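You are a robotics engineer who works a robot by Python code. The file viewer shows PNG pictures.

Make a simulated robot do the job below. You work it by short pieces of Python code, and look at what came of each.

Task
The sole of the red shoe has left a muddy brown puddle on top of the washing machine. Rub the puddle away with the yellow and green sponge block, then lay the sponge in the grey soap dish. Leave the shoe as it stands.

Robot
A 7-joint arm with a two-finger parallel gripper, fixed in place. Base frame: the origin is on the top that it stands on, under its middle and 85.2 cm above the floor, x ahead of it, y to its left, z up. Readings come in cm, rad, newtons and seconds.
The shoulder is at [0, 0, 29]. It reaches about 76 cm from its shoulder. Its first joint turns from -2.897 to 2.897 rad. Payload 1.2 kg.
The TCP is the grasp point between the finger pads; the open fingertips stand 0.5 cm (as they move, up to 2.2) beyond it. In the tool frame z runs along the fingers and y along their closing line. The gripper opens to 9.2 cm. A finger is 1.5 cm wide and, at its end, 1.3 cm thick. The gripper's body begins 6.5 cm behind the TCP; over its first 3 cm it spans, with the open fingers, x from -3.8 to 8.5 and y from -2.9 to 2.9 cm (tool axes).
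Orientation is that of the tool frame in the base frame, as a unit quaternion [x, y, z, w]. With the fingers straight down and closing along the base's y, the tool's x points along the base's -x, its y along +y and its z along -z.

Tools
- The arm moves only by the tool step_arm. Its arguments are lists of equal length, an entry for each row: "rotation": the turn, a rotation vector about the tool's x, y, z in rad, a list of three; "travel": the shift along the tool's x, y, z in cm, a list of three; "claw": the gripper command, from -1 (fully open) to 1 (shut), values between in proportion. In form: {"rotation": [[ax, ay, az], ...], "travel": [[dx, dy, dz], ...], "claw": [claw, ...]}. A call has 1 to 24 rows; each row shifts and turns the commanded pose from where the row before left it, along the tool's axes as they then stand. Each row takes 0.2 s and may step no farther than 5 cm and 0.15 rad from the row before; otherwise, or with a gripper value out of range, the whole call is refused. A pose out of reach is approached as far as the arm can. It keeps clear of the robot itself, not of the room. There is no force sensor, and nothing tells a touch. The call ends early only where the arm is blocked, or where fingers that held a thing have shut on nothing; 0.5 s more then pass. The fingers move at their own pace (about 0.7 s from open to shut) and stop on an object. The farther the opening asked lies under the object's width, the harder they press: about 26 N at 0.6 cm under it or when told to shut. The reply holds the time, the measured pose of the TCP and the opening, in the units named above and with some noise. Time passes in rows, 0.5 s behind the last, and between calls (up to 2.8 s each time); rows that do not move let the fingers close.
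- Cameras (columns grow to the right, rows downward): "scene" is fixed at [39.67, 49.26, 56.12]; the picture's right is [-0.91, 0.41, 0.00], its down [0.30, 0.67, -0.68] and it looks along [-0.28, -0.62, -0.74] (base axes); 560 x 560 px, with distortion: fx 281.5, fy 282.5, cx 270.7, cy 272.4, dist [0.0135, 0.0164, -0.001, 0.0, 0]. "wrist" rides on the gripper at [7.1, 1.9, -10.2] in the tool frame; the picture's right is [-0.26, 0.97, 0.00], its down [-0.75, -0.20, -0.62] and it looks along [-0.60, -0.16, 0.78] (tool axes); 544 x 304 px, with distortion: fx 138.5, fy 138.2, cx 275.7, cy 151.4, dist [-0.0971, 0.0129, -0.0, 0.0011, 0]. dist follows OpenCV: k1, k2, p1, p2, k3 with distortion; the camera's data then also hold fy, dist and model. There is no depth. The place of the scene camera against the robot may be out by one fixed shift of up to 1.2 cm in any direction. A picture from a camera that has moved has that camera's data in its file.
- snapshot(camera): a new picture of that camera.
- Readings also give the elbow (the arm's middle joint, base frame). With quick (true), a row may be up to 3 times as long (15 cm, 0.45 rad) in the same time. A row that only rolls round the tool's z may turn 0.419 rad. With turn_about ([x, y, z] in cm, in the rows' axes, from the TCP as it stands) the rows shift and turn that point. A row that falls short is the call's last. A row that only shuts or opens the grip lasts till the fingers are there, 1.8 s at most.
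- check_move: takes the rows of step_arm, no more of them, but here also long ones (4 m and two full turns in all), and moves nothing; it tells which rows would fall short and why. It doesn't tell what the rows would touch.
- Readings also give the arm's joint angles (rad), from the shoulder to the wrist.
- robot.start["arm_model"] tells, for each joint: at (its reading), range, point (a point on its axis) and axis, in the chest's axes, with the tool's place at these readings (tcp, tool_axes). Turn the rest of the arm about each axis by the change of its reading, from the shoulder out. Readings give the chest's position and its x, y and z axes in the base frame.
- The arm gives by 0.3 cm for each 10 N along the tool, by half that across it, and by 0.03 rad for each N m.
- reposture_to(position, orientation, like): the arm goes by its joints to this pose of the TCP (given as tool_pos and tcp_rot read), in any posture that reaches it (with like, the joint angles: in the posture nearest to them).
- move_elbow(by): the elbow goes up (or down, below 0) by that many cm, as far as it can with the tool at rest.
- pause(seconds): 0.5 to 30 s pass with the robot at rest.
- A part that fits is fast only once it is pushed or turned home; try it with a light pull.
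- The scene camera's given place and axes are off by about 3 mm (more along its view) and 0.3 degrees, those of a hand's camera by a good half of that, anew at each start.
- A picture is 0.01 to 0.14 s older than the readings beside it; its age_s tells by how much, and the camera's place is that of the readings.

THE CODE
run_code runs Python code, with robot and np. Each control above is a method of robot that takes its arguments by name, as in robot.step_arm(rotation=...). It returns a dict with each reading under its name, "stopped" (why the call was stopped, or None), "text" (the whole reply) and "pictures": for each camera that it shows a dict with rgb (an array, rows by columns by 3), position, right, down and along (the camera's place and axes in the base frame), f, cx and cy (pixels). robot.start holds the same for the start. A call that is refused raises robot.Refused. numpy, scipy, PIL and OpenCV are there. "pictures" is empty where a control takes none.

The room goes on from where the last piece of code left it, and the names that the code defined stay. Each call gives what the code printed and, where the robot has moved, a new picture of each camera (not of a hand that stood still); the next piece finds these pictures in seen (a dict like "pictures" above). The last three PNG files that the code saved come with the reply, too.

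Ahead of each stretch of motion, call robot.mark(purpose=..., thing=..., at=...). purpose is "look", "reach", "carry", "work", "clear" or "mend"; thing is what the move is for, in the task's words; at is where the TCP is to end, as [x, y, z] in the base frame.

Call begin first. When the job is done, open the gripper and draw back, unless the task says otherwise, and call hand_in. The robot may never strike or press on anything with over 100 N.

Request:
begin()

```text
The code runs in /workdir/runs/start0.
time: 0.0
tool_pos: [29.17, 7.9, 27.93]
tcp_rot: [0.001, 1.0, -0.001, 0.001]
opening: 9.21
joint angles: [-0.276, 0.073, -0.01, 1.99, -0.002, 1.079, 0.267]
elbow: [4.91, 1.38, 57.67]
chest position: [-0.06, -0.05, 29.01]
chest axes: [[1.0, 0.0, 0.0], [0.0, 1.0, 0.0], [0.0, 0.0, 1.0]]
at 0 s; pictures: scene, wrist
```

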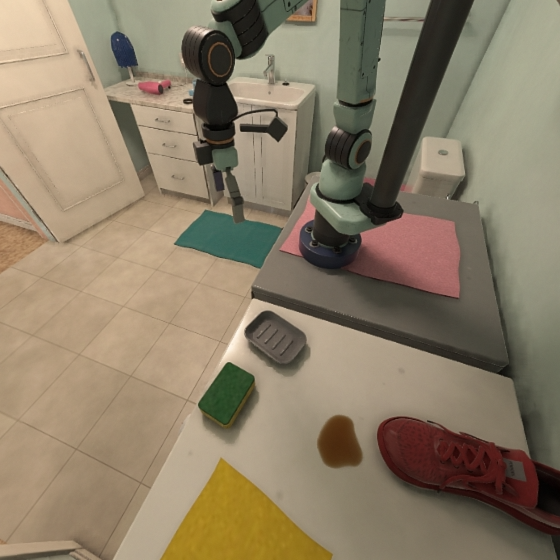

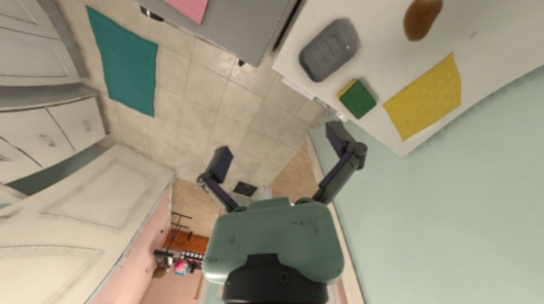

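```python
import cv2, json
from PIL import Image
S=robot.start
for k,v in S.items():
    if k!='pictures': print(k, v)
for c,p in S['pictures'].items():
    print(c,{k:(v if k!='rgb' else v.shape) for k,v in p.items()})
def up(im,box,s,name):
    x0,y0,x1,y1=box
    Image.fromarray(cv2.resize(im[y0:y1,x0:x1],None,fx=s,fy=s,interpolation=cv2.INTER_CUBIC)).save(name)
up(S['pictures']['scene']['rgb'],(170,280,420,500),4,'a.png')
up(S['pictures']['wrist']['rgb'],(260,0,500,170),4,'b.png')
```

```text
stopped None
text time: 0.0
tool_pos: [29.17, 7.9, 27.93]
tcp_rot: [0.001, 1.0, -0.001, 0.001]
opening: 9.21
joint angles: [-0.276, 0.073, -0.01, 1.99, -0.002, 1.079, 0.267]
elbow: [4.91, 1.38, 57.67]
chest position: [-0.06, -0.05, 29.01]
chest axes: [[1.0, 0.0, 0.0], [0.0, 1.0, 0.0], [0.0, 0.0, 1.0]]
time 0.0
tool_pos [29.17, 7.9, 27.93]
tcp_rot [0.001, 1.0, -0.001, 0.001]
opening 9.21
joint angles [-0.276, 0.073, -0.01, 1.99, -0.002, 1.079, 0.267]
elbow [4.91, 1.38, 57.67]
chest position [-0.06, -0.05, 29.01]
chest axes [[1.0, 0.0, 0.0], [0.0, 1.0, 0.0], [0.0, 0.0, 1.0]]
arm_model {'at': [-0.27541, 0.07383, -0.0103, 1.99002, -0.00175, 1.07774, 0.26651], 'range': [[-2.86234, 2.86234], [-1.46608, 2.05949], [-2.56563, 2.56563], [0.03491, 2.56563], [-1.46608, 1.46608], [-2.00713, 2.00713], [-3.00197, 3.00197]], 'point': [[0.0, 0.0, -10.0], [0.0, 0.0, 0.0], [0.62, 0.17, 8.68], [4.95, 1.37, 28.7], [24.68, 6.72, 21.12], [29.27, 7.97, 18.56], [29.27, 7.97, 11.56]], 'axis': [[0.0, 0.0, -1.0], [-0.2719, 0.9623, 0.0], [0.071, 0.0201, 0.9973], [-0.262, 0.9651, -0.0008], [-0.4566, -0.1247, -0.8809], [-0.2635, 0.9647, 0.0], [-0.0001, 0.0, -1.0]], 'slides': [False, False, False, False, False, False, False], 'tcp': [29.27, 7.97, -1.04], 'tool_axes': [[-1.0, -0.0001, 0.0001], [-0.0001, 1.0, 0.0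], [-0.0001, 0.0, -1.0]]}
scene {'position': array([39.67, 49.26, 56.12]), 'right': array([-0.9126,  0.4089,  0.    ]), 'down': array([ 0.3017,  0.6733, -0.675 ]), 'along': array([-0.276 , -0.616 , -0.7378]), 'f': 281.5, 'cx': 270.7, 'cy': 272.4, 'fy': 282.5, 'dist': array([ 0.0135,  0.0164, -0.001 ,  0.    ,  0.    ]), 'model': 'radial', 'age_s': 0.103, 'rgb': (560, 560, 3)}
wrist {'position': array([22.23,  9.89, 38.21]), 'right': array([ 2.630e-01,  9.648e-01, -5.000e-04]), 'down': array([ 0.7543, -0.2053,  0.6236]), 'along': array([ 0.6016, -0.1644, -0.7817]), 'f': 138.5, 'cx': 275.7, 'cy': 151.4, 'fy': 138.2, 'dist': array([-0.0971,  0.0129, -0.    ,  0.0011,  0.    ]), 'model': 'radial', 'age_s': 0.103, 'rgb': (304, 544, 3)}
at 0 s; pictures: a.png, b.png
```

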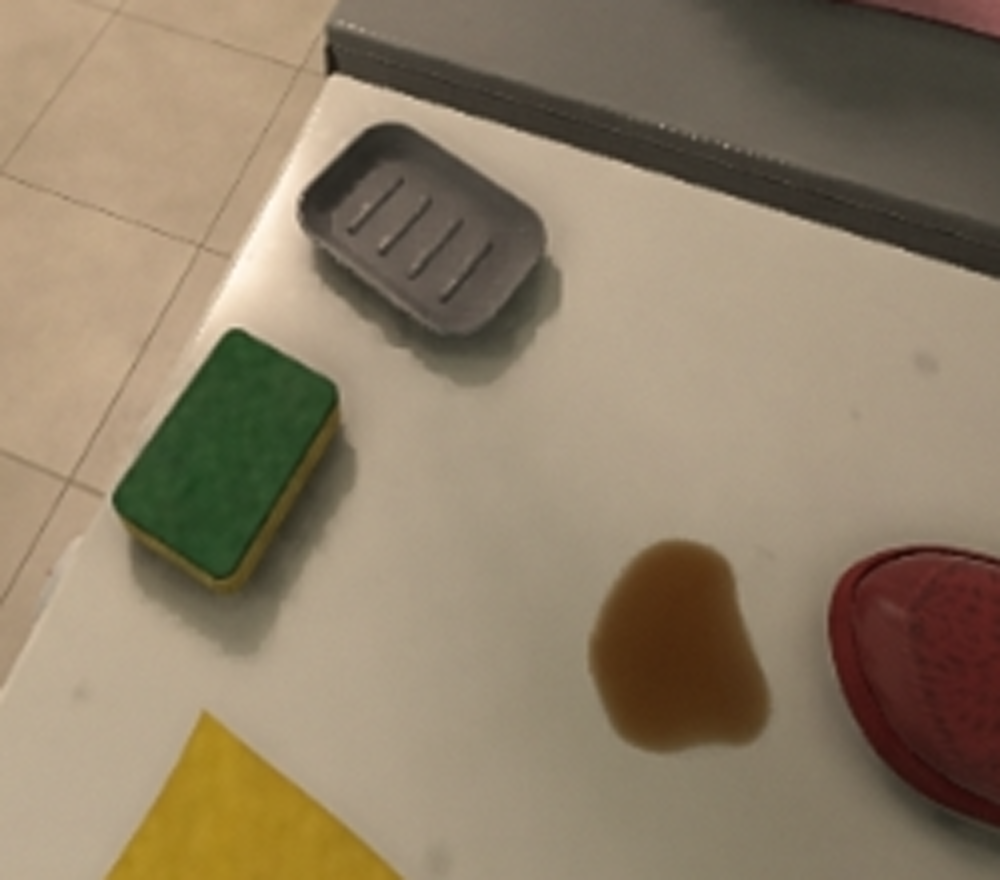

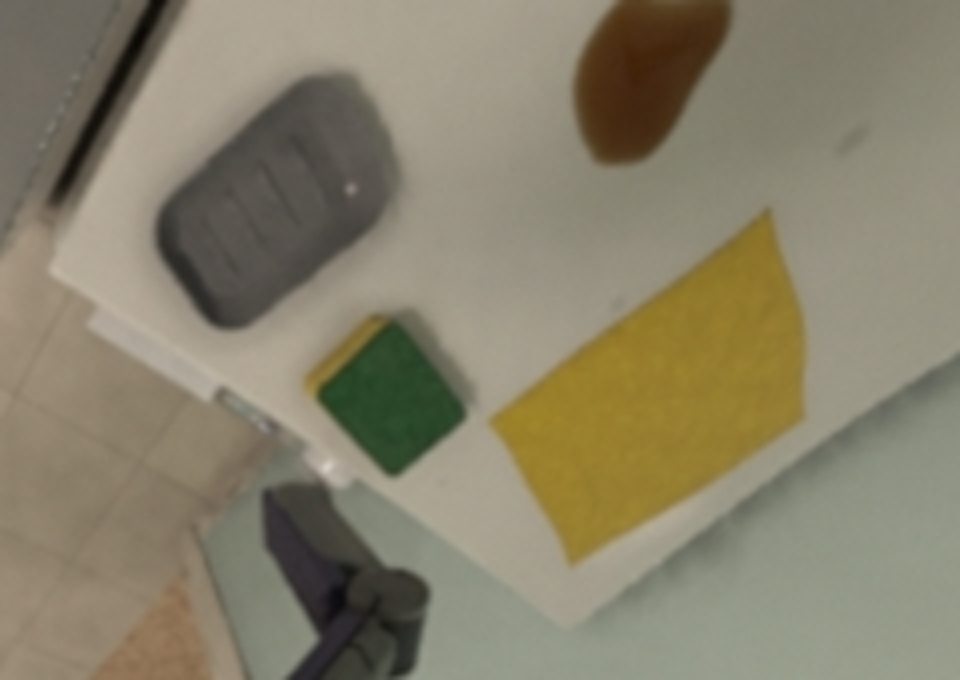

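```python
from scipy.spatial.transform import Rotation as R
def K(p): return np.array([[p['f'],0,p['cx']],[0,p['fy'],p['cy']],[0,0,1]])
def ray(p,uv):
    n=cv2.undistortPointsIter(np.array([[uv]],float),K(p),np.array(p['dist'],float),None,None,(3,100,1e-9))[0,0]
    d=n[0]*p['right']+n[1]*p['down']+p['along']
    return np.array(p['position']),d/np.linalg.norm(d)
def onz(p,uv,z):
    o,d=ray(p,uv); return o+d*(z-o[2])/d[2]
def proj(p,X):
    X=np.atleast_2d(np.array(X,float))-p['position']
    c=np.stack([X@p['right'],X@p['down'],X@p['along']],1)
    return cv2.projectPoints(c,np.zeros(3),np.zeros(3),K(p),np.array(p['dist'],float))[0][:,0]
def tri(*obs):
    A=np.zeros((3,3));b=np.zeros(3);rs=[]
    for p,uv in obs:
        o,d=ray(p,uv);M=np.eye(3)-np.outer(d,d);A+=M;b+=M@o;rs.append((o,M))
    X=np.linalg.solve(A,b)
    return X.round(2),[round(float(np.linalg.norm(M@(X-o))),2) for o,M in rs]
sc=S['pictures']['scene'];wr=S['pictures']['wrist']
a=lambda u,v:(170+(u+.5)/4-.5,280+(v+.5)/4-.5)
b=lambda u,v:(260+(u+.5)/4-.5,(v+.5)/4-.5)
print('cloth',tri((sc,a(204,710)),(wr,b(490,422))))
print('machine corner',tri((sc,a(334,75)),(wr,b(50,268))))
for n,u,v in [('s1',(234,325),(315,395)),('s2',(343,388),(392,318)),('s3',(228,583),(468,412)),('s4',(108,503),(394,480))]:
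    print(n,tri((sc,a(*u)),(wr,b(*v))))
for z in (0,-1,-2):
  print(z,'puddle',[onz(sc,a(*u),z).round(1) for u in [(680,540),(590,650),(660,752),(765,735),(735,580)]], 'shoe',onz(sc,a(828,620),z).round(1))
up(sc['rgb'],(0,0,560,560),2,'a.png')
```

```text
cloth (array([43.51, 37.15, -0.78]), [0.08, 0.08])
machine corner (array([26.01,  7.9 , -0.96]), [0.01, 0.01])
s1 (array([37.14, 22.76,  2.21]), [0.05, 0.05])
s2 (array([33.36, 27.81,  1.89]), [0.03, 0.03])
s3 (array([41.03, 33.66,  1.7 ]), [0.08, 0.08])
s4 (array([44.93, 28.48,  2.19]), [0.11, 0.11])
0 puddle [array([21.6, 39.9,  0. ]), array([27.6, 42. ,  0. ]), array([26.8, 46.3,  0. ]), array([22.5, 47.6,  0. ]), array([20.2, 42.3,  0. ])] shoe [17.4 45.3  0. ]
-1 puddle [array([21.2, 39.8, -1. ]), array([27.4, 41.9, -1. ]), array([26.6, 46.3, -1. ]), array([22.2, 47.5, -1. ]), array([19.9, 42.2, -1. ])] shoe [17.  45.2 -1. ]
-2 puddle [array([20.9, 39.6, -2. ]), array([27.2, 41.8, -2. ]), array([26.4, 46.2, -2. ]), array([21.9, 47.5, -2. ]), array([19.5, 42.1, -2. ])] shoe [16.7 45.1 -2. ]
at 0 s; pictures: a.png
```

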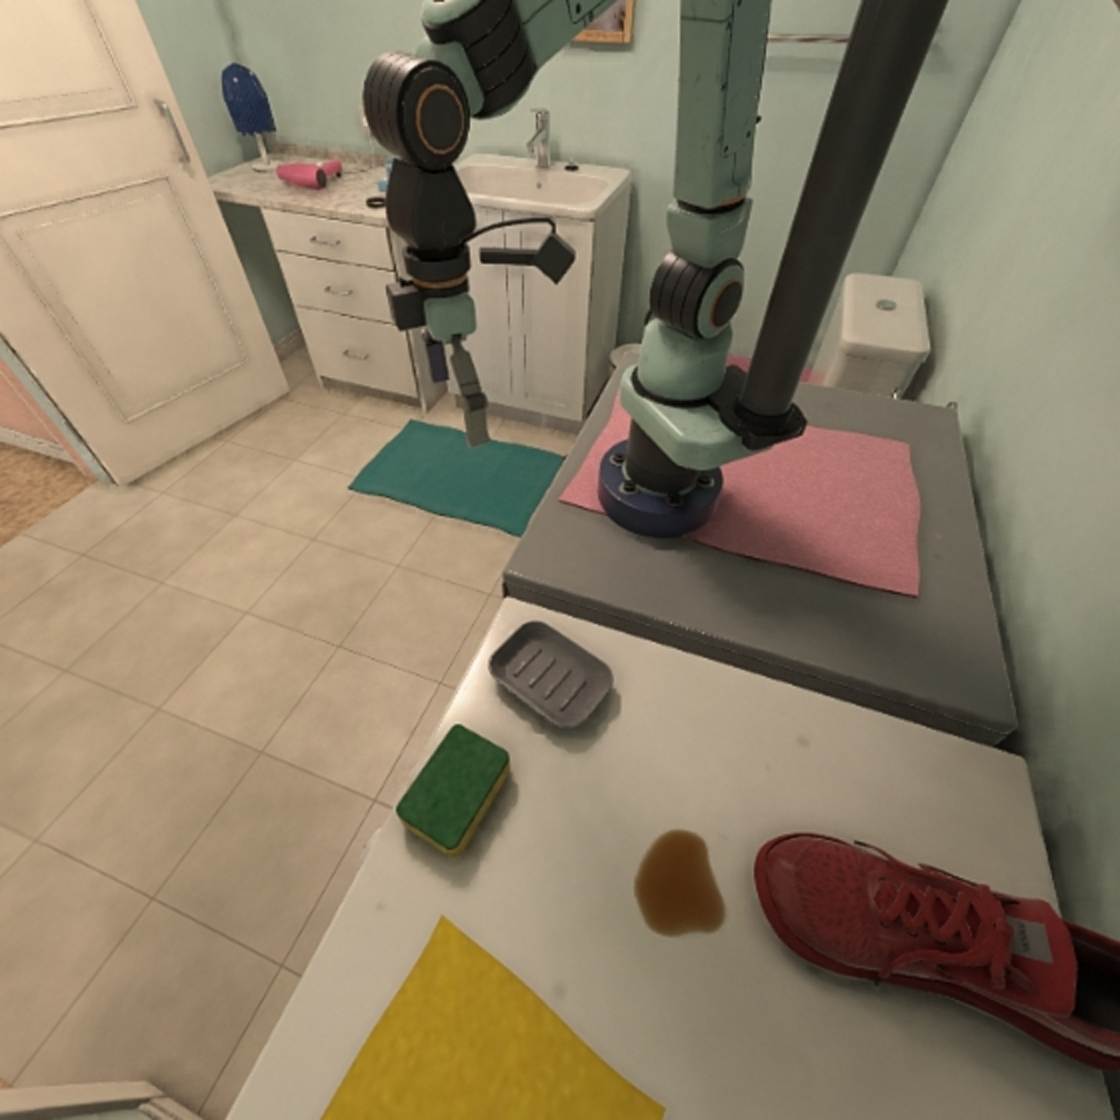

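```python
def ortho(p,z,xr=(5,55),yr=(5,60),s=18,grid=5):
    xs=np.arange(xr[0],xr[1],1/s);ys=np.arange(yr[1],yr[0],-1/s)
    X,Y=np.meshgrid(xs,ys)
    P=np.stack([X.ravel(),Y.ravel(),np.full(X.size,z)],1)-p['position']
    c=np.stack([P@p['right'],P@p['down'],P@p['along']],1)
    x=c[:,0]/c[:,2];y=c[:,1]/c[:,2];k1,k2,p1,p2,k3=p['dist'];r=x*x+y*y
    g=1+k1*r+k2*r*r
    u=(x*g+2*p1*x*y+p2*(r+2*x*x))*p['f']+p['cx'];v=(y*g+p1*(r+2*y*y)+2*p2*x*y)*p['fy']+p['cy']
    u[c[:,2]<0.1]=-99
    im=cv2.remap(p['rgb'],u.reshape(X.shape).astype('f'),v.reshape(X.shape).astype('f'),cv2.INTER_CUBIC)
    if grid:
        ov=im.copy()
        for x in np.arange(np.ceil(xr[0]/grid)*grid,xr[1],grid):
            cv2.line(ov,(int((x-xr[0])*s),0),(int((x-xr[0])*s),im.shape[0]),(0,255,255),1);cv2.putText(im,'%g'%x,(int((x-xr[0])*s)+2,12),0,.45,(0,0,255),1)
        for y in np.arange(np.ceil(yr[0]/grid)*grid,yr[1],grid):
            cv2.line(ov,(0,int((yr[1]-y)*s)),(im.shape[1],int((yr[1]-y)*s)),(0,255,255),1);cv2.putText(im,'%g'%y,(2,int((yr[1]-y)*s)-2),0,.45,(0,0,255),1)
        im=cv2.addWeighted(im,.75,ov,.25,0)
    return im
def sv(im,n): Image.fromarray(im).save(n)
sv(ortho(sc,-0.9),'a.png');sv(ortho(wr,-0.9),'b.png')
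sv(np.hstack([ortho(sc,1.8,(15,50),(5,40),20),ortho(wr,1.8,(15,50),(5,40),20)]),'c.png')
```

```text
at 0 s; pictures: a.png, b.png, c.png
```

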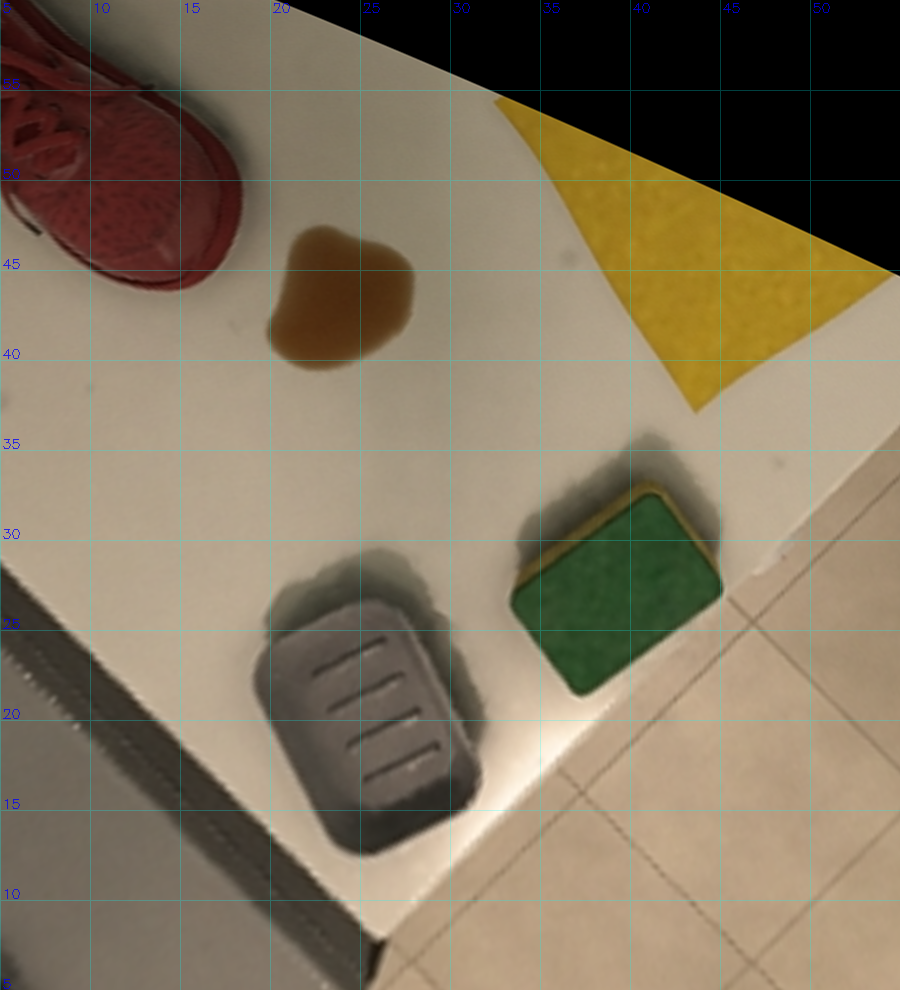

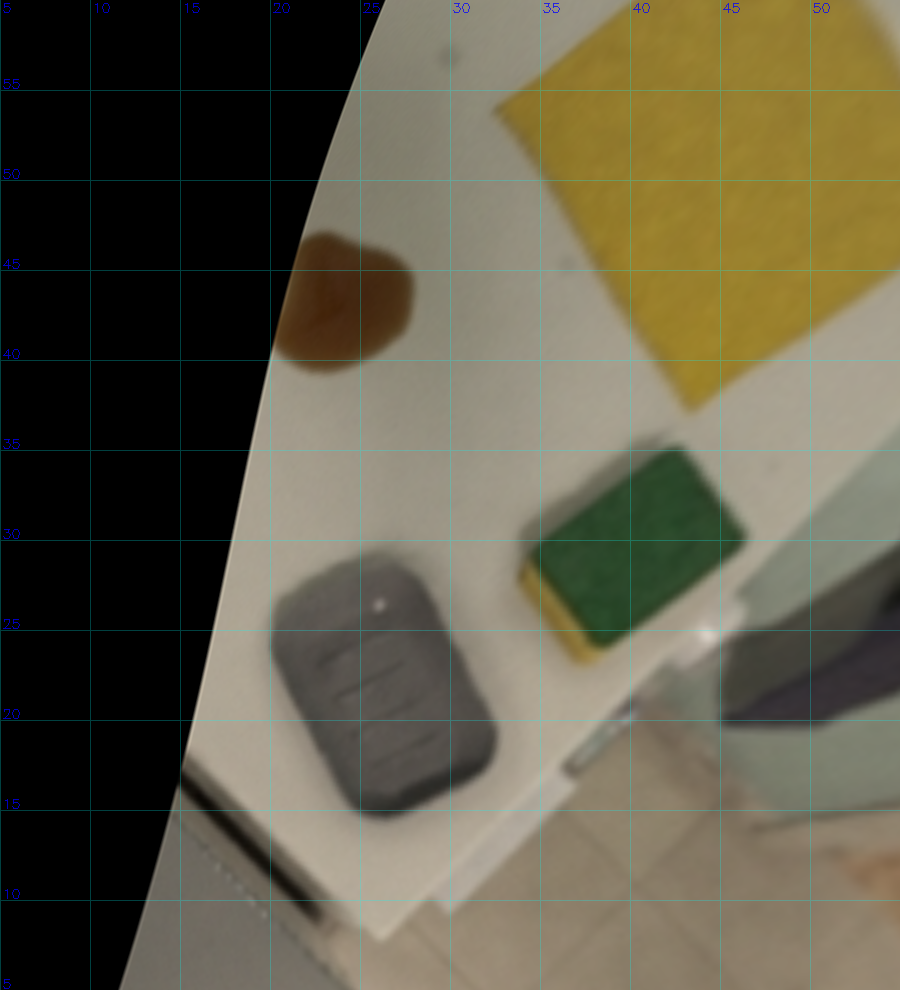

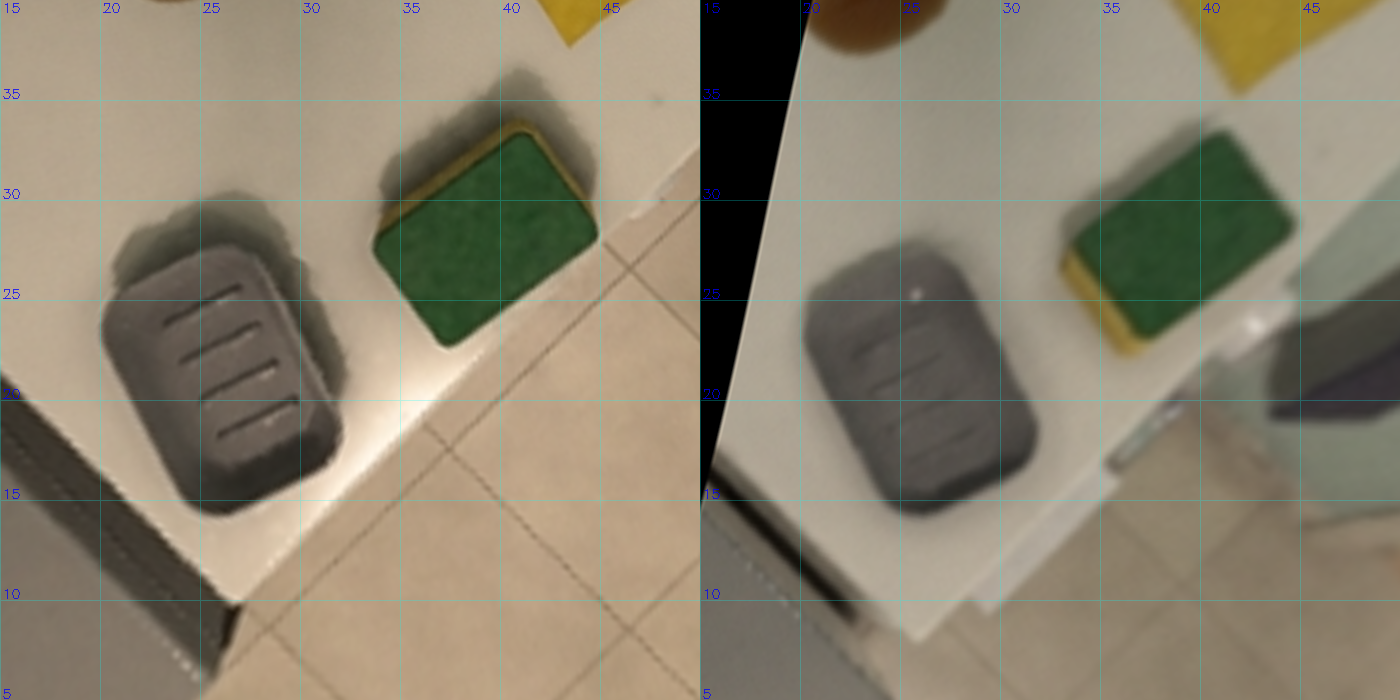

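```python
R0=R.from_quat([0,1,0,0])
def Ry(yaw): return R.from_euler('z',yaw,degrees=True)*R0
cmd={'p':np.array([29.22,7.93,27.95]),'R':R0,'c':-1.0}
def rows_for(poses):
    p=cmd['p'].copy();Rr=cmd['R'];rot=[];tr=[];cl=[]
    for q,Rq,c in poses:
        tr.append(Rr.inv().apply(np.array(q)-p).tolist());rot.append((Rr.inv()*Rq).as_rotvec().tolist());cl.append(float(c))
        p=np.array(q,float);Rr=Rq
    return dict(rotation=rot,travel=tr,claw=cl)
def run(poses):
    global last
    r=robot.step_arm(**rows_for(poses));last=r
    cmd.update(p=np.array(poses[-1][0],float),R=poses[-1][1],c=poses[-1][2])
    print(r['text']);print('stopped',r['stopped'],'| err',(np.array(r['tool_pos'])-cmd['p']).round(2),(R.from_quat(r['tcp_rot'])*cmd['R'].inv()).as_rotvec().round(3))
    return r
def ease(n): t=np.arange(1,n+1)/n; return t*t*(3-2*t)
def line(p,Rq,n,c=None,start=None):
    p0,Ra,c0=start or (cmd['p'],cmd['R'],cmd['c']);c=c0 if c is None else c
    rv=(Rq*Ra.inv()).as_rotvec()
    return [(np.array(p0)+(np.array(p)-p0)*s,R.from_rotvec(rv*s)*Ra,c0+(c-c0)*s) for s in ease(n)]
P=line([39.15,28.15,8.0],Ry(36),13)
# check the whole job's key poses
keys=[([39.15,28.15,8],Ry(36),-1),([39.15,28.15,2],Ry(36),-1),([39.15,28.15,6],Ry(36),-1),([23,38,5],Ry(-20),-1),([23,38,1.6],Ry(-20),-1),([27,50,1.6],Ry(-20),-1),([26,21,8],Ry(-64),-1),([26,21,3],Ry(-64),-1)]
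print(robot.check_move(**rows_for(keys))['text'])
robot.mark(purpose='reach',thing='yellow and green sponge block',at=[39.15,28.15,2.0])
r=run(P)
```

```text
would fall short: row 6 (row 6: the arm is stretched; short by 1.2 cm and 0.0 rad; another posture of the arm reaches the last pose)
time: 3.1
tool_pos: [39.01, 28.37, 7.97]
tcp_rot: [-0.31, 0.951, -0.001, 0.001]
opening: 9.21
joint angles: [-0.609, 0.977, 0.044, 1.297, 0.063, 0.866, -0.044]
elbow: [21.15, 14.82, 42.67]
joints allow a turn about the tool's z of: [3.84, -3.84]
chest position: [-0.06, -0.05, 29.01]
chest axes: [[1.0, 0.0, 0.0], [0.0, 1.0, 0.0], [0.0, 0.0, 1.0]]
stopped None | err [-0.14  0.22 -0.03] [-0.001 -0.003  0.002]
at 3 s; pictures: scene, wrist
```

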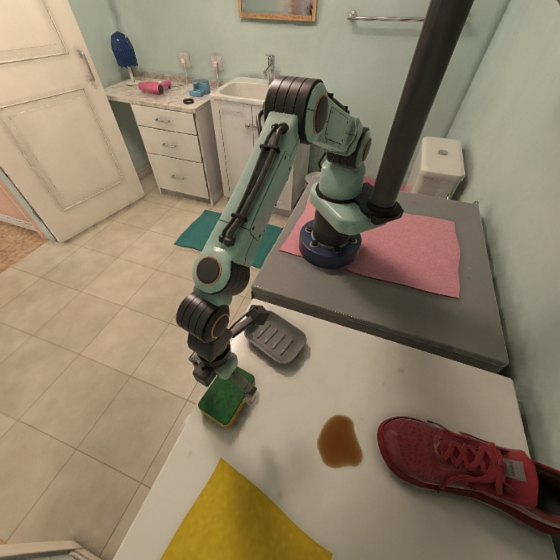

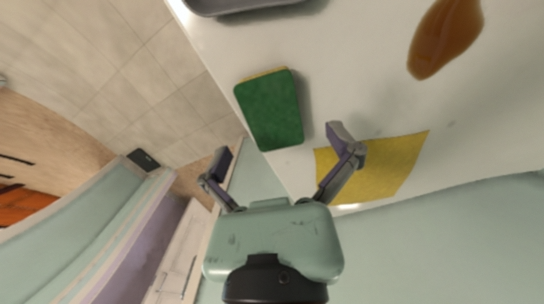

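```python
w1=seen['wrist'];s1=seen['scene']
print({k:v for k,v in w1.items() if k!='rgb'})
up(w1['rgb'],(170,0,500,220),4,'a.png')
sv(np.hstack([ortho(w1,2.0,(30,50),(18,38),30,1),ortho(wr,2.0,(30,50),(18,38),30,1)]),'b.png')
sv(np.hstack([ortho(w1,-0.9,(18,50),(30,60),18),ortho(wr,-0.9,(18,50),(30,60),18)]),'c.png')
def mask_rect(p,z,xr,yr,fn,s=30):
    im=ortho(p,z,xr,yr,s,0).astype(float);m=fn(im).astype('uint8')
    cs=cv2.findContours(m,cv2.RETR_EXTERNAL,cv2.CHAIN_APPROX_NONE)[0];c=max(cs,key=cv2.contourArea)[:,0].astype('f')
    c=np.stack([xr[0]+c[:,0]/s,yr[1]-c[:,1]/s],1).astype('f')
    M=cv2.moments(c)
    return c,cv2.minAreaRect(c),(M['m10']/M['m00'],M['m01']/M['m00'],M['m00'])
green=lambda im:(im[...,1]>im[...,0]*1.18)
brown=lambda im:(im[...,0]>im[...,2]*1.7)&(im[...,0]>im[...,1]*1.2)
for z in (1.6,2.0,2.4,2.8):
    for n,p in (('sc',sc),('w0',wr),('w1',w1)):
        c,rc,m=mask_rect(p,z,(30,48),(20,38),green);print(z,n,np.round(rc[0],2),np.round(rc[1],2),round(rc[2],1))
for z in (-1.3,-0.9,-0.5,-0.1):
    for n,p in (('sc',sc),('w0',wr),('w1',w1)):
        c,rc,m=mask_rect(p,z,(19.5,30),(37,50),brown);print(z,n,np.round(m,2),c.min(0).round(2),c.max(0).round(2))
```

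```text
{'position': array([32.15, 25.67, 18.08]), 'right': array([-0.3578,  0.9338, -0.0042]), 'down': array([0.7269, 0.2814, 0.6264]), 'along': array([ 0.5861,  0.2211, -0.7795]), 'f': 138.5, 'cx': 275.7, 'cy': 151.4, 'fy': 138.2, 'dist': array([-0.0971,  0.0129, -0.    ,  0.0011,  0.    ]), 'model': 'radial', 'age_s': 0.115}
1.6 sc [39.24 28.01] [9.81 6.66] 36.6
1.6 w0 [39.29 28.4 ] [9.53 6.49] 36.6
1.6 w1 [39.44 27.95] [10.05  6.99] 36.2
2.0 sc [39.25 28.17] [9.73 6.61] 36.5
2.0 w0 [39.1  28.21] [9.45 6.41] 36.6
2.0 w1 [39.26 27.92] [9.81 6.8 ] 36.7
2.4 sc [39.25 28.33] [9.66 6.56] 36.4
2.4 w0 [38.92 28.  ] [9.33 6.34] 36.4
2.4 w1 [39.09 27.86] [9.56 6.64] 36.5
2.8 sc [39.25 28.48] [9.6  6.51] 36.6
2.8 w0 [38.73 27.8 ] [9.22 6.27] 36.5
2.8 w1 [38.9  27.83] [9.32 6.47] 36.8
-1.3 sc [23.72 43.31 47.03] [19.73 39.43] [27.83 47.43]
-1.3 w0 [23.92 43.47 43.24] [20.07 39.77] [27.87 47.4 ]
-1.3 w1 [23.73 43.53 44.05] [20.2  39.53] [27.63 47.47]
-0.9 sc [23.83 43.36 46.36] [19.87 39.5 ] [27.9  47.43]
-0.9 w0 [23.9  43.14 42.37] [20.07 39.47] [27.8  47.03]
-0.9 w1 [23.91 43.17 42.25] [20.43 39.27] [27.73 47.03]
-0.5 sc [23.94 43.4  45.72] [20.  39.6] [28.   47.43]
-0.5 w0 [23.88 42.8  41.51] [20.1  39.17] [27.73 46.63]
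-0.5 w1 [24.08 42.8  40.49] [20.67 38.97] [27.8  46.57]
-0.1 sc [24.06 43.44 45.07] [20.13 39.67] [28.07 47.47]
-0.1 w0 [23.86 42.45 40.63] [20.13 38.87] [27.7  46.27]
-0.1 w1 [24.25 42.43 38.74] [20.93 38.7 ] [27.9  46.13]
at 3 s; pictures: a.png, b.png, c.png
```

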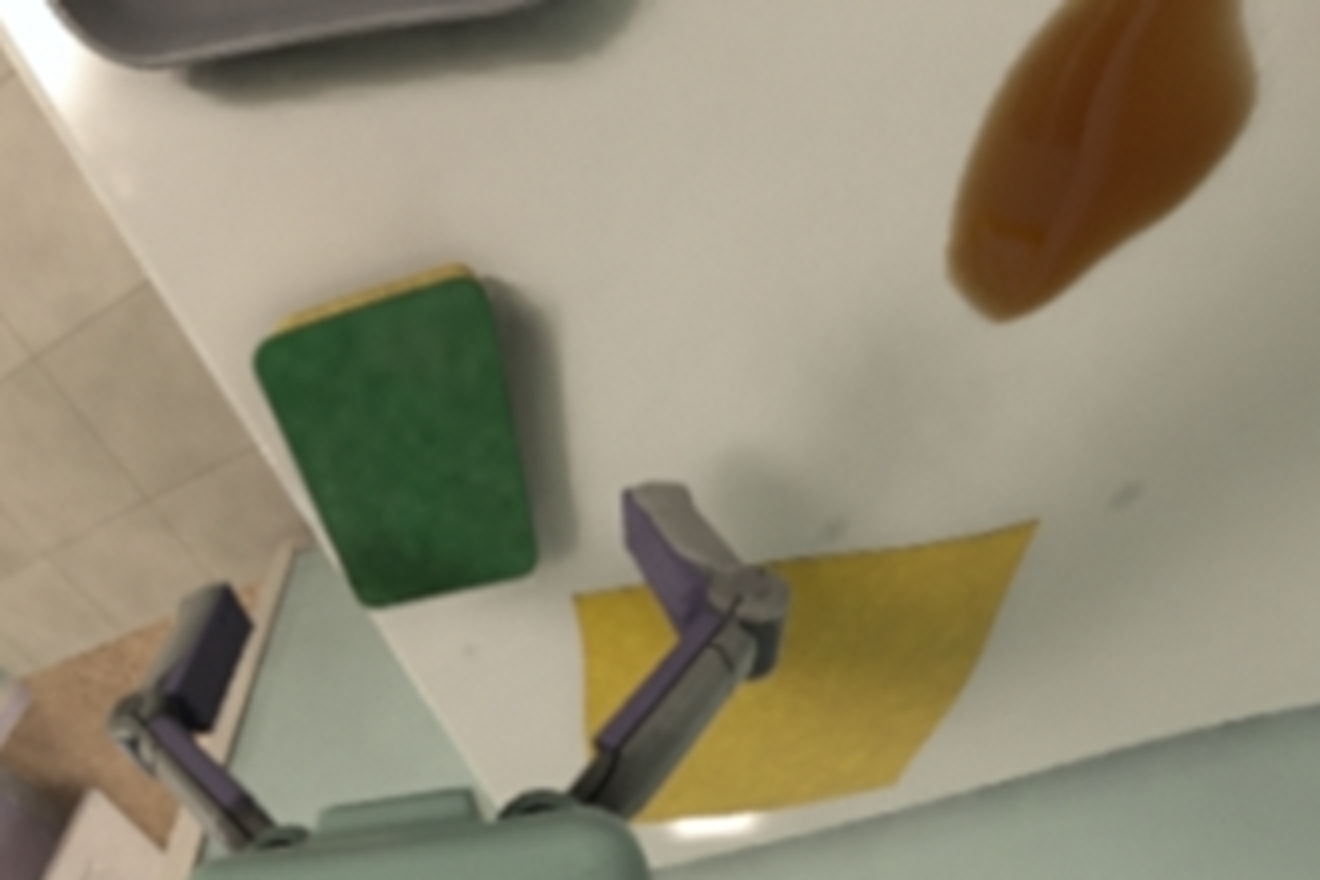

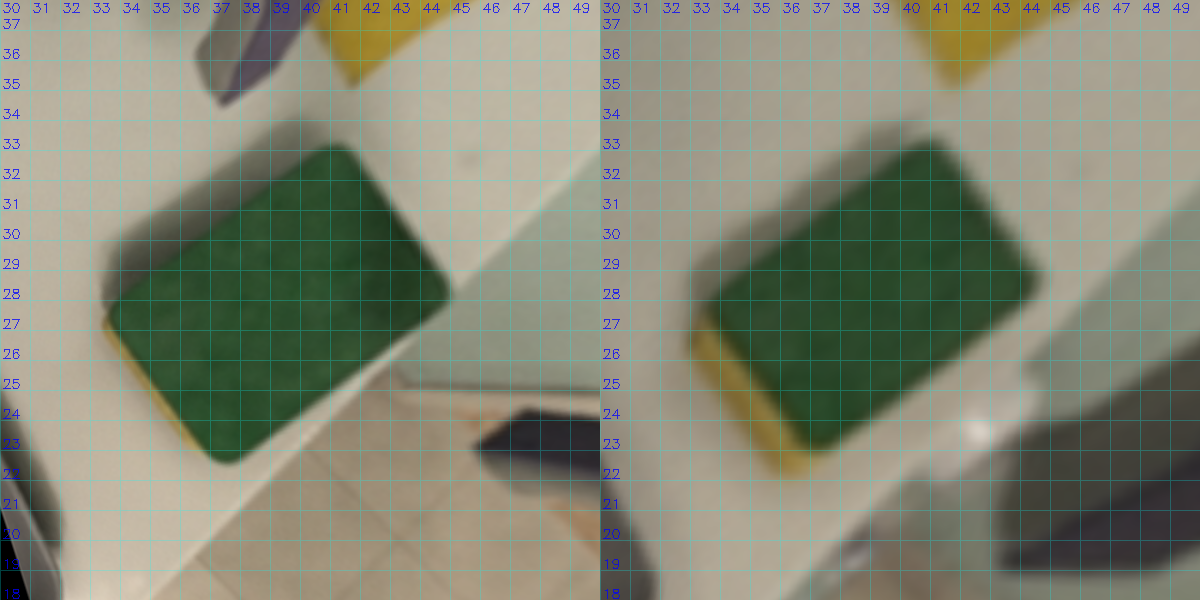

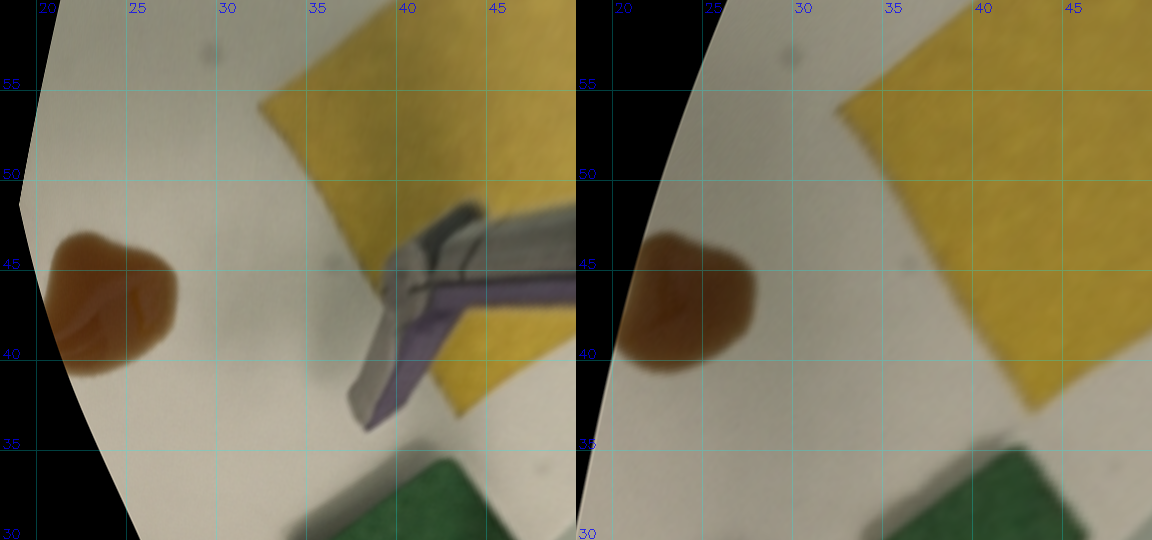

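```python
def ortho_rot(p,z,c,ang,hw,hh,s=30,gain=1.0):
    u=np.array([np.cos(np.radians(ang)),np.sin(np.radians(ang))]);v=np.array([-u[1],u[0]])
    A,B=np.meshgrid(np.arange(-hw,hw,1/s),np.arange(hh,-hh,-1/s))
    P=np.stack([c[0]+A*u[0]+B*v[0],c[1]+A*u[1]+B*v[1],np.full(A.shape,z)],-1).reshape(-1,3)
    uv=proj(p,P).reshape(*A.shape,2).astype('f')
    im=cv2.remap(p['rgb'],uv[...,0],uv[...,1],cv2.INTER_CUBIC);im=np.clip(im*gain,0,255).astype('uint8');ov=im.copy()
    for x in range(-int(hw),int(hw)+1): cv2.line(ov,(int((x+hw)*s),0),(int((x+hw)*s),im.shape[0]),(255,0,0) if x==0 else (0,255,255),1)
    for y in range(-int(hh),int(hh)+1): cv2.line(ov,(0,int((hh-y)*s)),(im.shape[1],int((hh-y)*s)),(255,0,0) if y==0 else (0,255,255),1)
    return cv2.addWeighted(im,.8,ov,.2,0)
for z,n in ((1.6,'a.png'),(-0.3,'b.png')):
    sv(np.hstack([ortho_rot(p,z,(26.05,21),26,7,8,32,1.5) for p in (sc,wr,w1)]),n)
# fingertips in tool frame
r=last;Rt=R.from_quat(r['tcp_rot'])
im=cv2.resize(w1['rgb'],None,fx=3,fy=3,interpolation=cv2.INTER_CUBIC)
for x in (-.75,.75):
  for y in (-4.6,4.6,-5.9,5.9):
    u=proj(w1,np.array(r['tool_pos'])+Rt.apply([x,y,.5]))[0];cv2.circle(im,tuple(((u+.5)*3).astype(int)),2,(255,0,0),-1)
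sv(im[300:700,500:1200],'c.png')
```

```text
at 3 s; pictures: a.png, b.png, c.png
```

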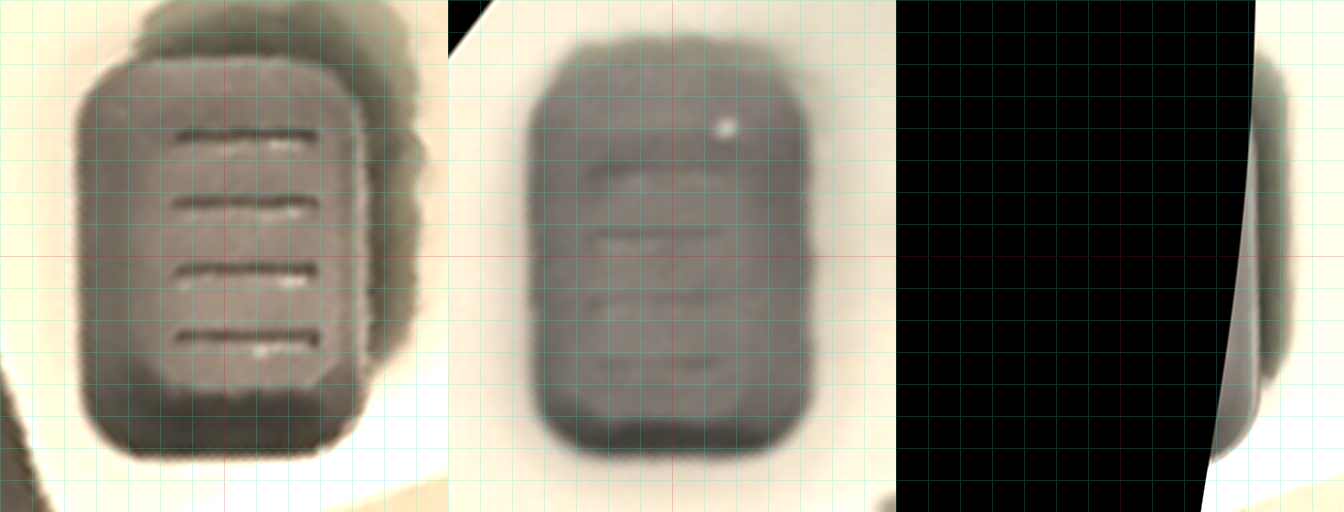

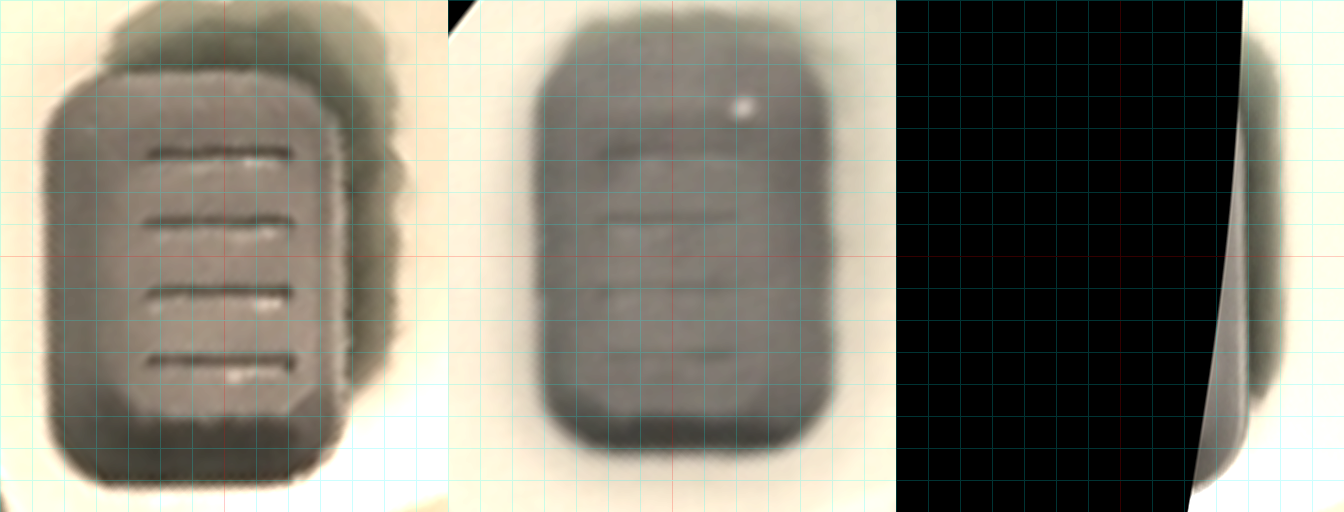

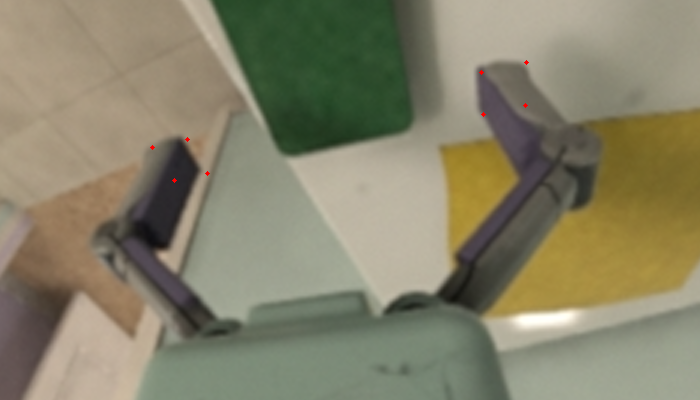

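```python
G=np.array([39.18,27.82,2.2])
robot.mark(purpose='reach',thing='yellow and green sponge block',at=G.tolist())
P=line(G,Ry(36.5),6)
P+= [(G,Ry(36.5),-0.1)]
r=run(P)
```

```text
time: 5.6
tool_pos: [39.19, 28.01, 2.34]
tcp_rot: [-0.314, 0.95, -0.001, 0.001]
opening: 5.15
joint angles: [-0.604, 1.103, 0.04, 1.276, 0.054, 0.761, -0.054]
elbow: [22.35, 15.61, 39.62]
joints allow a turn about the tool's z of: [4.014, -3.84]
chest position: [-0.06, -0.05, 29.01]
chest axes: [[1.0, 0.0, 0.0001], [0.0, 1.0, 0.0], [-0.0001, 0.0, 1.0]]
stopped None | err [0.01 0.19 0.14] [-0.001 -0.003  0.001]
at 6 s; pictures: scene, wrist
```

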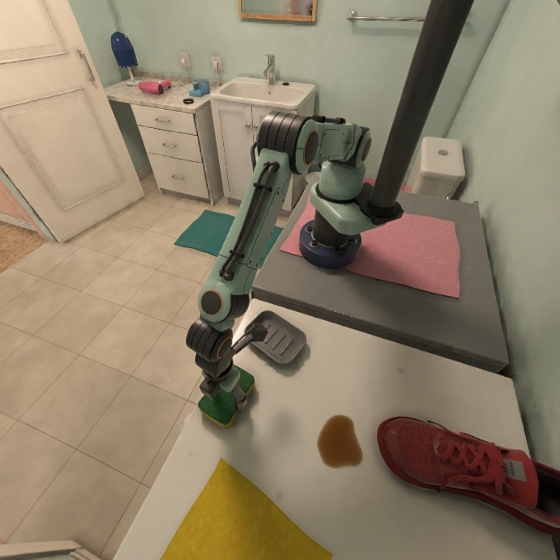

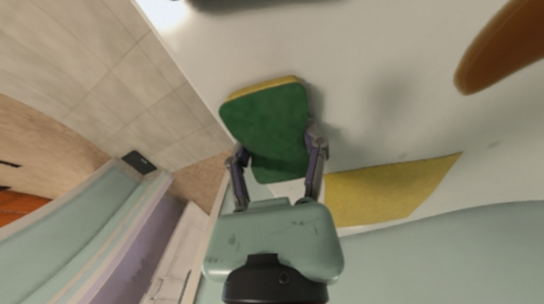

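```python
w2=seen['wrist'];s2=seen['scene'];r2=last
up(w2['rgb'],(190,50,370,220),6,'a.png')
up(s2['rgb'],(175,335,285,445),8,'b.png')
sv(np.hstack([ortho_rot(p,2.4,(39.1,27.95),36.5,7,6,32,1.3) for p in (w1,w2,s2)]),'c.png')
```

```text
at 6 s; pictures: a.png, b.png, c.png
```

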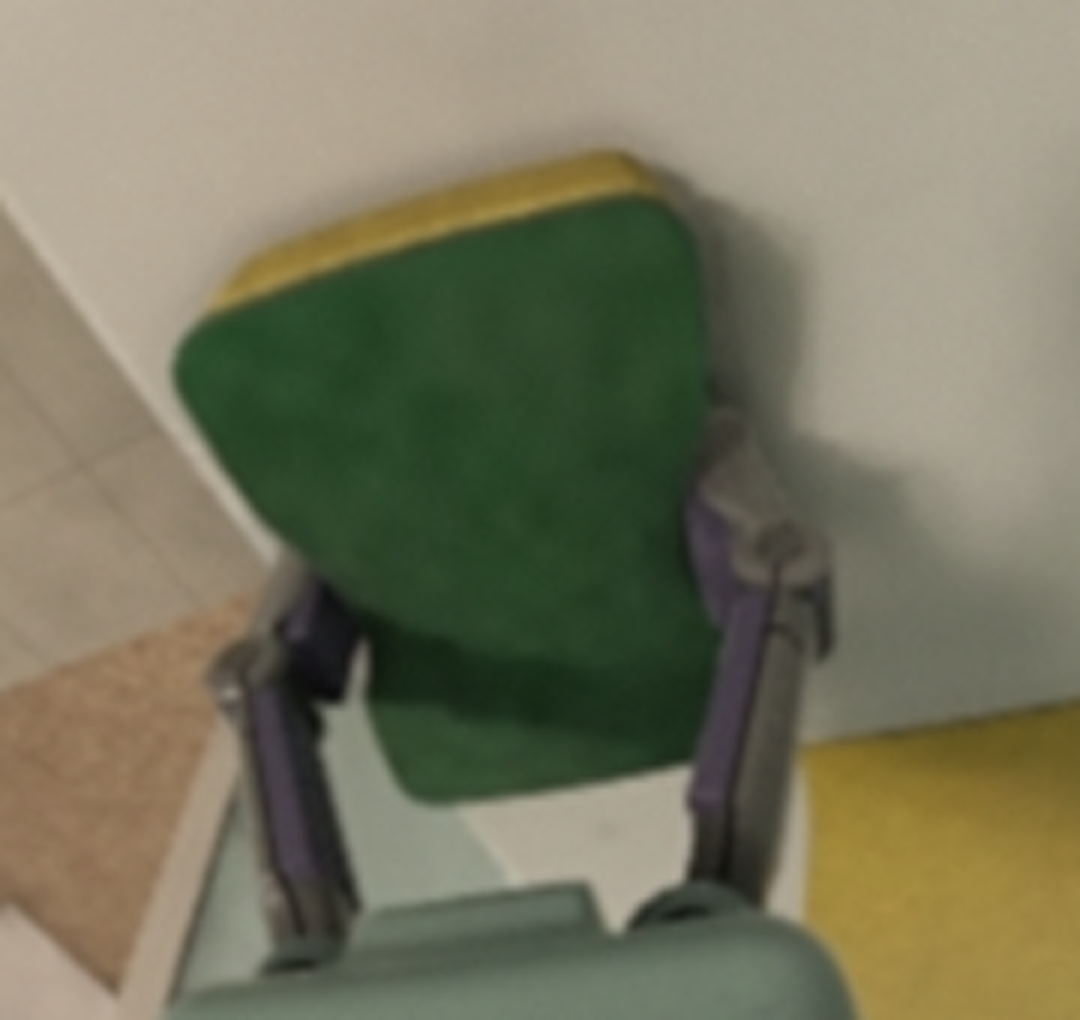

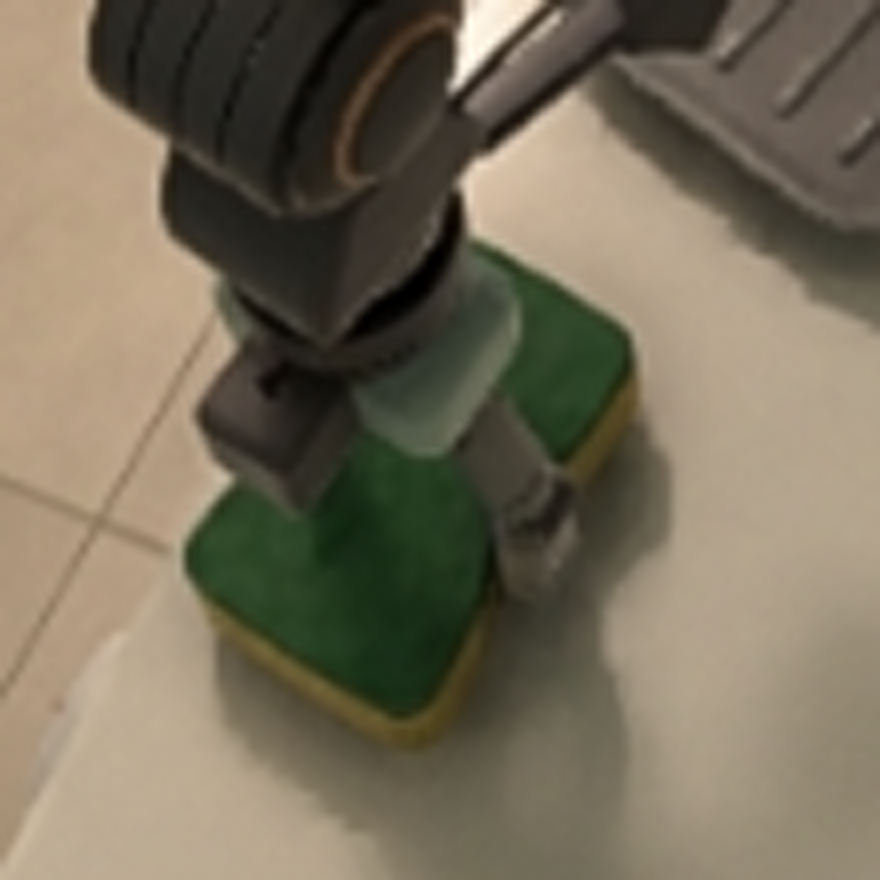

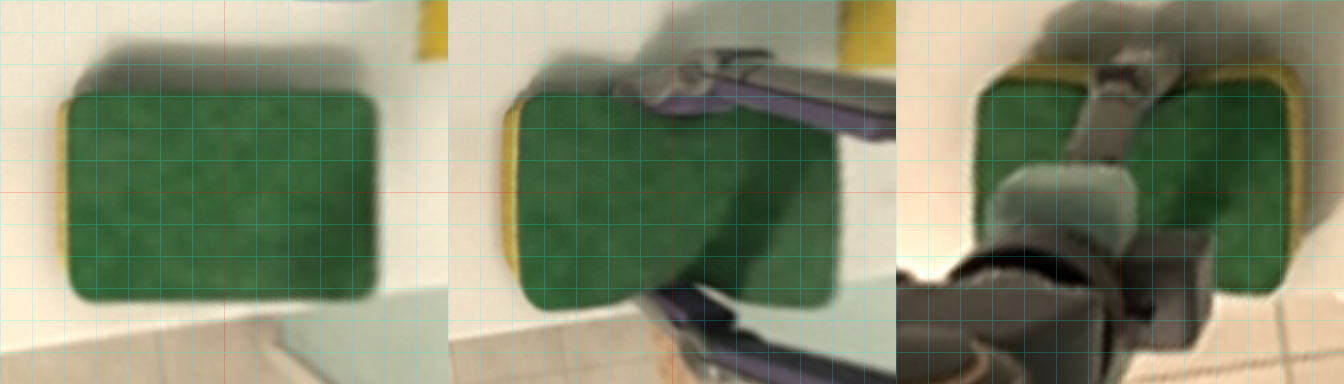

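```python
pc,_,pm=mask_rect(sc,-0.95,(19.5,30),(37,50),brown)
red=lambda im:(im[...,0]>im[...,1]*1.6)&(im[...,2]>im[...,1]*0.75)
for zs in (0.5,2,3.5):
  shc,_,_=mask_rect(sc,zs,(0,21),(38,60),red)
  for ang in (55,60,65,70,75,80):
    u=np.array([np.cos(np.radians(ang)),np.sin(np.radians(ang))]);v=np.array([u[1],-u[0]])
    d=pc-np.array(pm[:2]);e=shc-np.array(pm[:2]);i=(e@v).argmax()
    print(zs,ang,'puddle u',(d@u).min().round(1),(d@u).max().round(1),'v',(d@v).min().round(1),(d@v).max().round(1),'shoe v',(e@v).max().round(1),'at u',(e[i]@u).round(1))
print(pm)
up(sc['rgb'],(300,390,560,560),4,'a.png')
```

```text
0.5 55 puddle u -4.4 4.0 v -3.9 3.8 shoe v -6.2 at u -1.4
0.5 60 puddle u -4.3 3.9 v -3.8 3.8 shoe v -6.3 at u -0.9
0.5 65 puddle u -4.3 3.8 v -3.6 3.9 shoe v -6.3 at u 0.6
0.5 70 puddle u -4.2 3.6 v -3.5 4.0 shoe v -6.2 at u 1.1
0.5 75 puddle u -4.2 3.8 v -3.4 4.0 shoe v -6.0 at u 2.8
0.5 80 puddle u -4.1 3.9 v -3.6 4.0 shoe v -5.7 at u 3.9
2 55 puddle u -4.4 4.0 v -3.9 3.8 shoe v -5.8 at u -1.3
2 60 puddle u -4.3 3.9 v -3.8 3.8 shoe v -5.8 at u -0.4
2 65 puddle u -4.3 3.8 v -3.6 3.9 shoe v -5.8 at u 0.9
2 70 puddle u -4.2 3.6 v -3.5 4.0 shoe v -5.7 at u 2.0
2 75 puddle u -4.2 3.8 v -3.4 4.0 shoe v -5.5 at u 3.0
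2 80 puddle u -4.1 3.9 v -3.6 4.0 shoe v -5.2 at u 3.7
3.5 55 puddle u -4.4 4.0 v -3.9 3.8 shoe v -5.3 at u -0.5
3.5 60 puddle u -4.3 3.9 v -3.8 3.8 shoe v -5.4 at u -0.1
3.5 65 puddle u -4.3 3.8 v -3.6 3.9 shoe v -5.3 at u 1.3
3.5 70 puddle u -4.2 3.6 v -3.5 4.0 shoe v -5.2 at u 1.7
3.5 75 puddle u -4.2 3.8 v -3.4 4.0 shoe v -4.9 at u 3.1
3.5 80 puddle u -4.1 3.9 v -3.6 4.0 shoe v -4.6 at u 3.9
(23.819692355110504, 43.35196294648006, 46.45611165576702)
at 6 s; pictures: a.png
```

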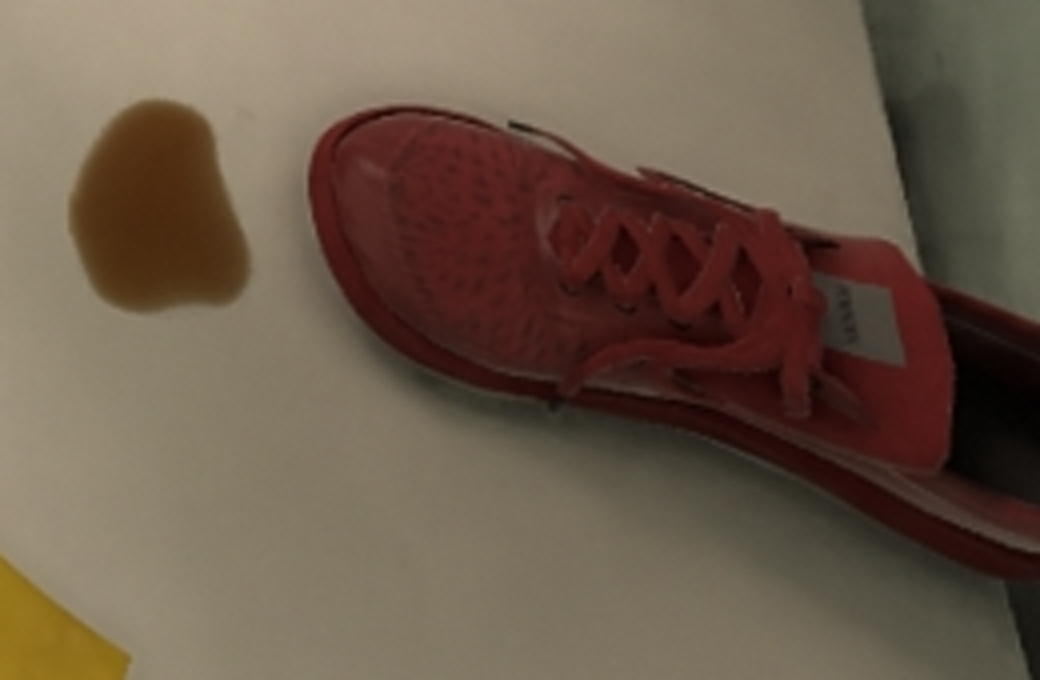

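```python
ang=67
U=np.array([np.cos(np.radians(ang)),np.sin(np.radians(ang)),0]);V=np.array([U[1],-U[0],0]);PC=np.array([23.82,43.25,0])
OFF=np.array([0.05,-0.15,0])  # commanded minus measured
def W(u,v,z): return PC+U*u+V*v+[0,0,z]+OFF
def bez(ctrl,Rq,n,c=None,rs=(0,1)):
    pts=[cmd['p']]+[np.array(x,float) for x in ctrl];rv=(Rq*cmd['R'].inv()).as_rotvec();c=cmd['c'] if c is None else c;out=[]
    for s in ease(n):
        q=pts
        while len(q)>1: q=[q[i]*(1-s)+q[i+1]*s for i in range(len(q)-1)]
        t=np.clip((s-rs[0])/(rs[1]-rs[0]),0,1)
        out.append((q[0],R.from_rotvec(rv*t)*cmd['R'],c))
    return out
E=W(-7.5,0.5,4.0)
robot.mark(purpose='carry',thing='yellow and green sponge block',at=E.round(1).tolist())
P=[(cmd['p'],cmd['R'],0.04)]+bez([cmd['p']+[0,0,6.5],E+[1,-0.5,4]],Ry(-23),1)[:0]+bez([cmd['p']+[0,0,6.5],E+[1,-0.5,4],E],Ry(-23),14,0.04,(0.05,1))
r=run(P)
```

```text
time: 9.4
tool_pos: [21.51, 36.06, 4.02]
tcp_rot: [0.199, 0.98, 0.0, 0.001]
opening: 4.46
joint angles: [-0.763, 0.965, 0.466, 1.641, 0.449, 0.543, 1.199]
elbow: [17.26, 18.59, 43.3]
joints allow a turn about the tool's z of: [2.094, -4.712]
chest position: [-0.06, -0.05, 29.01]
chest axes: [[1.0, 0.0, 0.0], [0.0, 1.0, 0.0], [0.0, 0.0, 1.0]]
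stopped None | err [0.11 0.06 0.02] [-0.    -0.002  0.001]
at 9 s; pictures: scene, wrist
```

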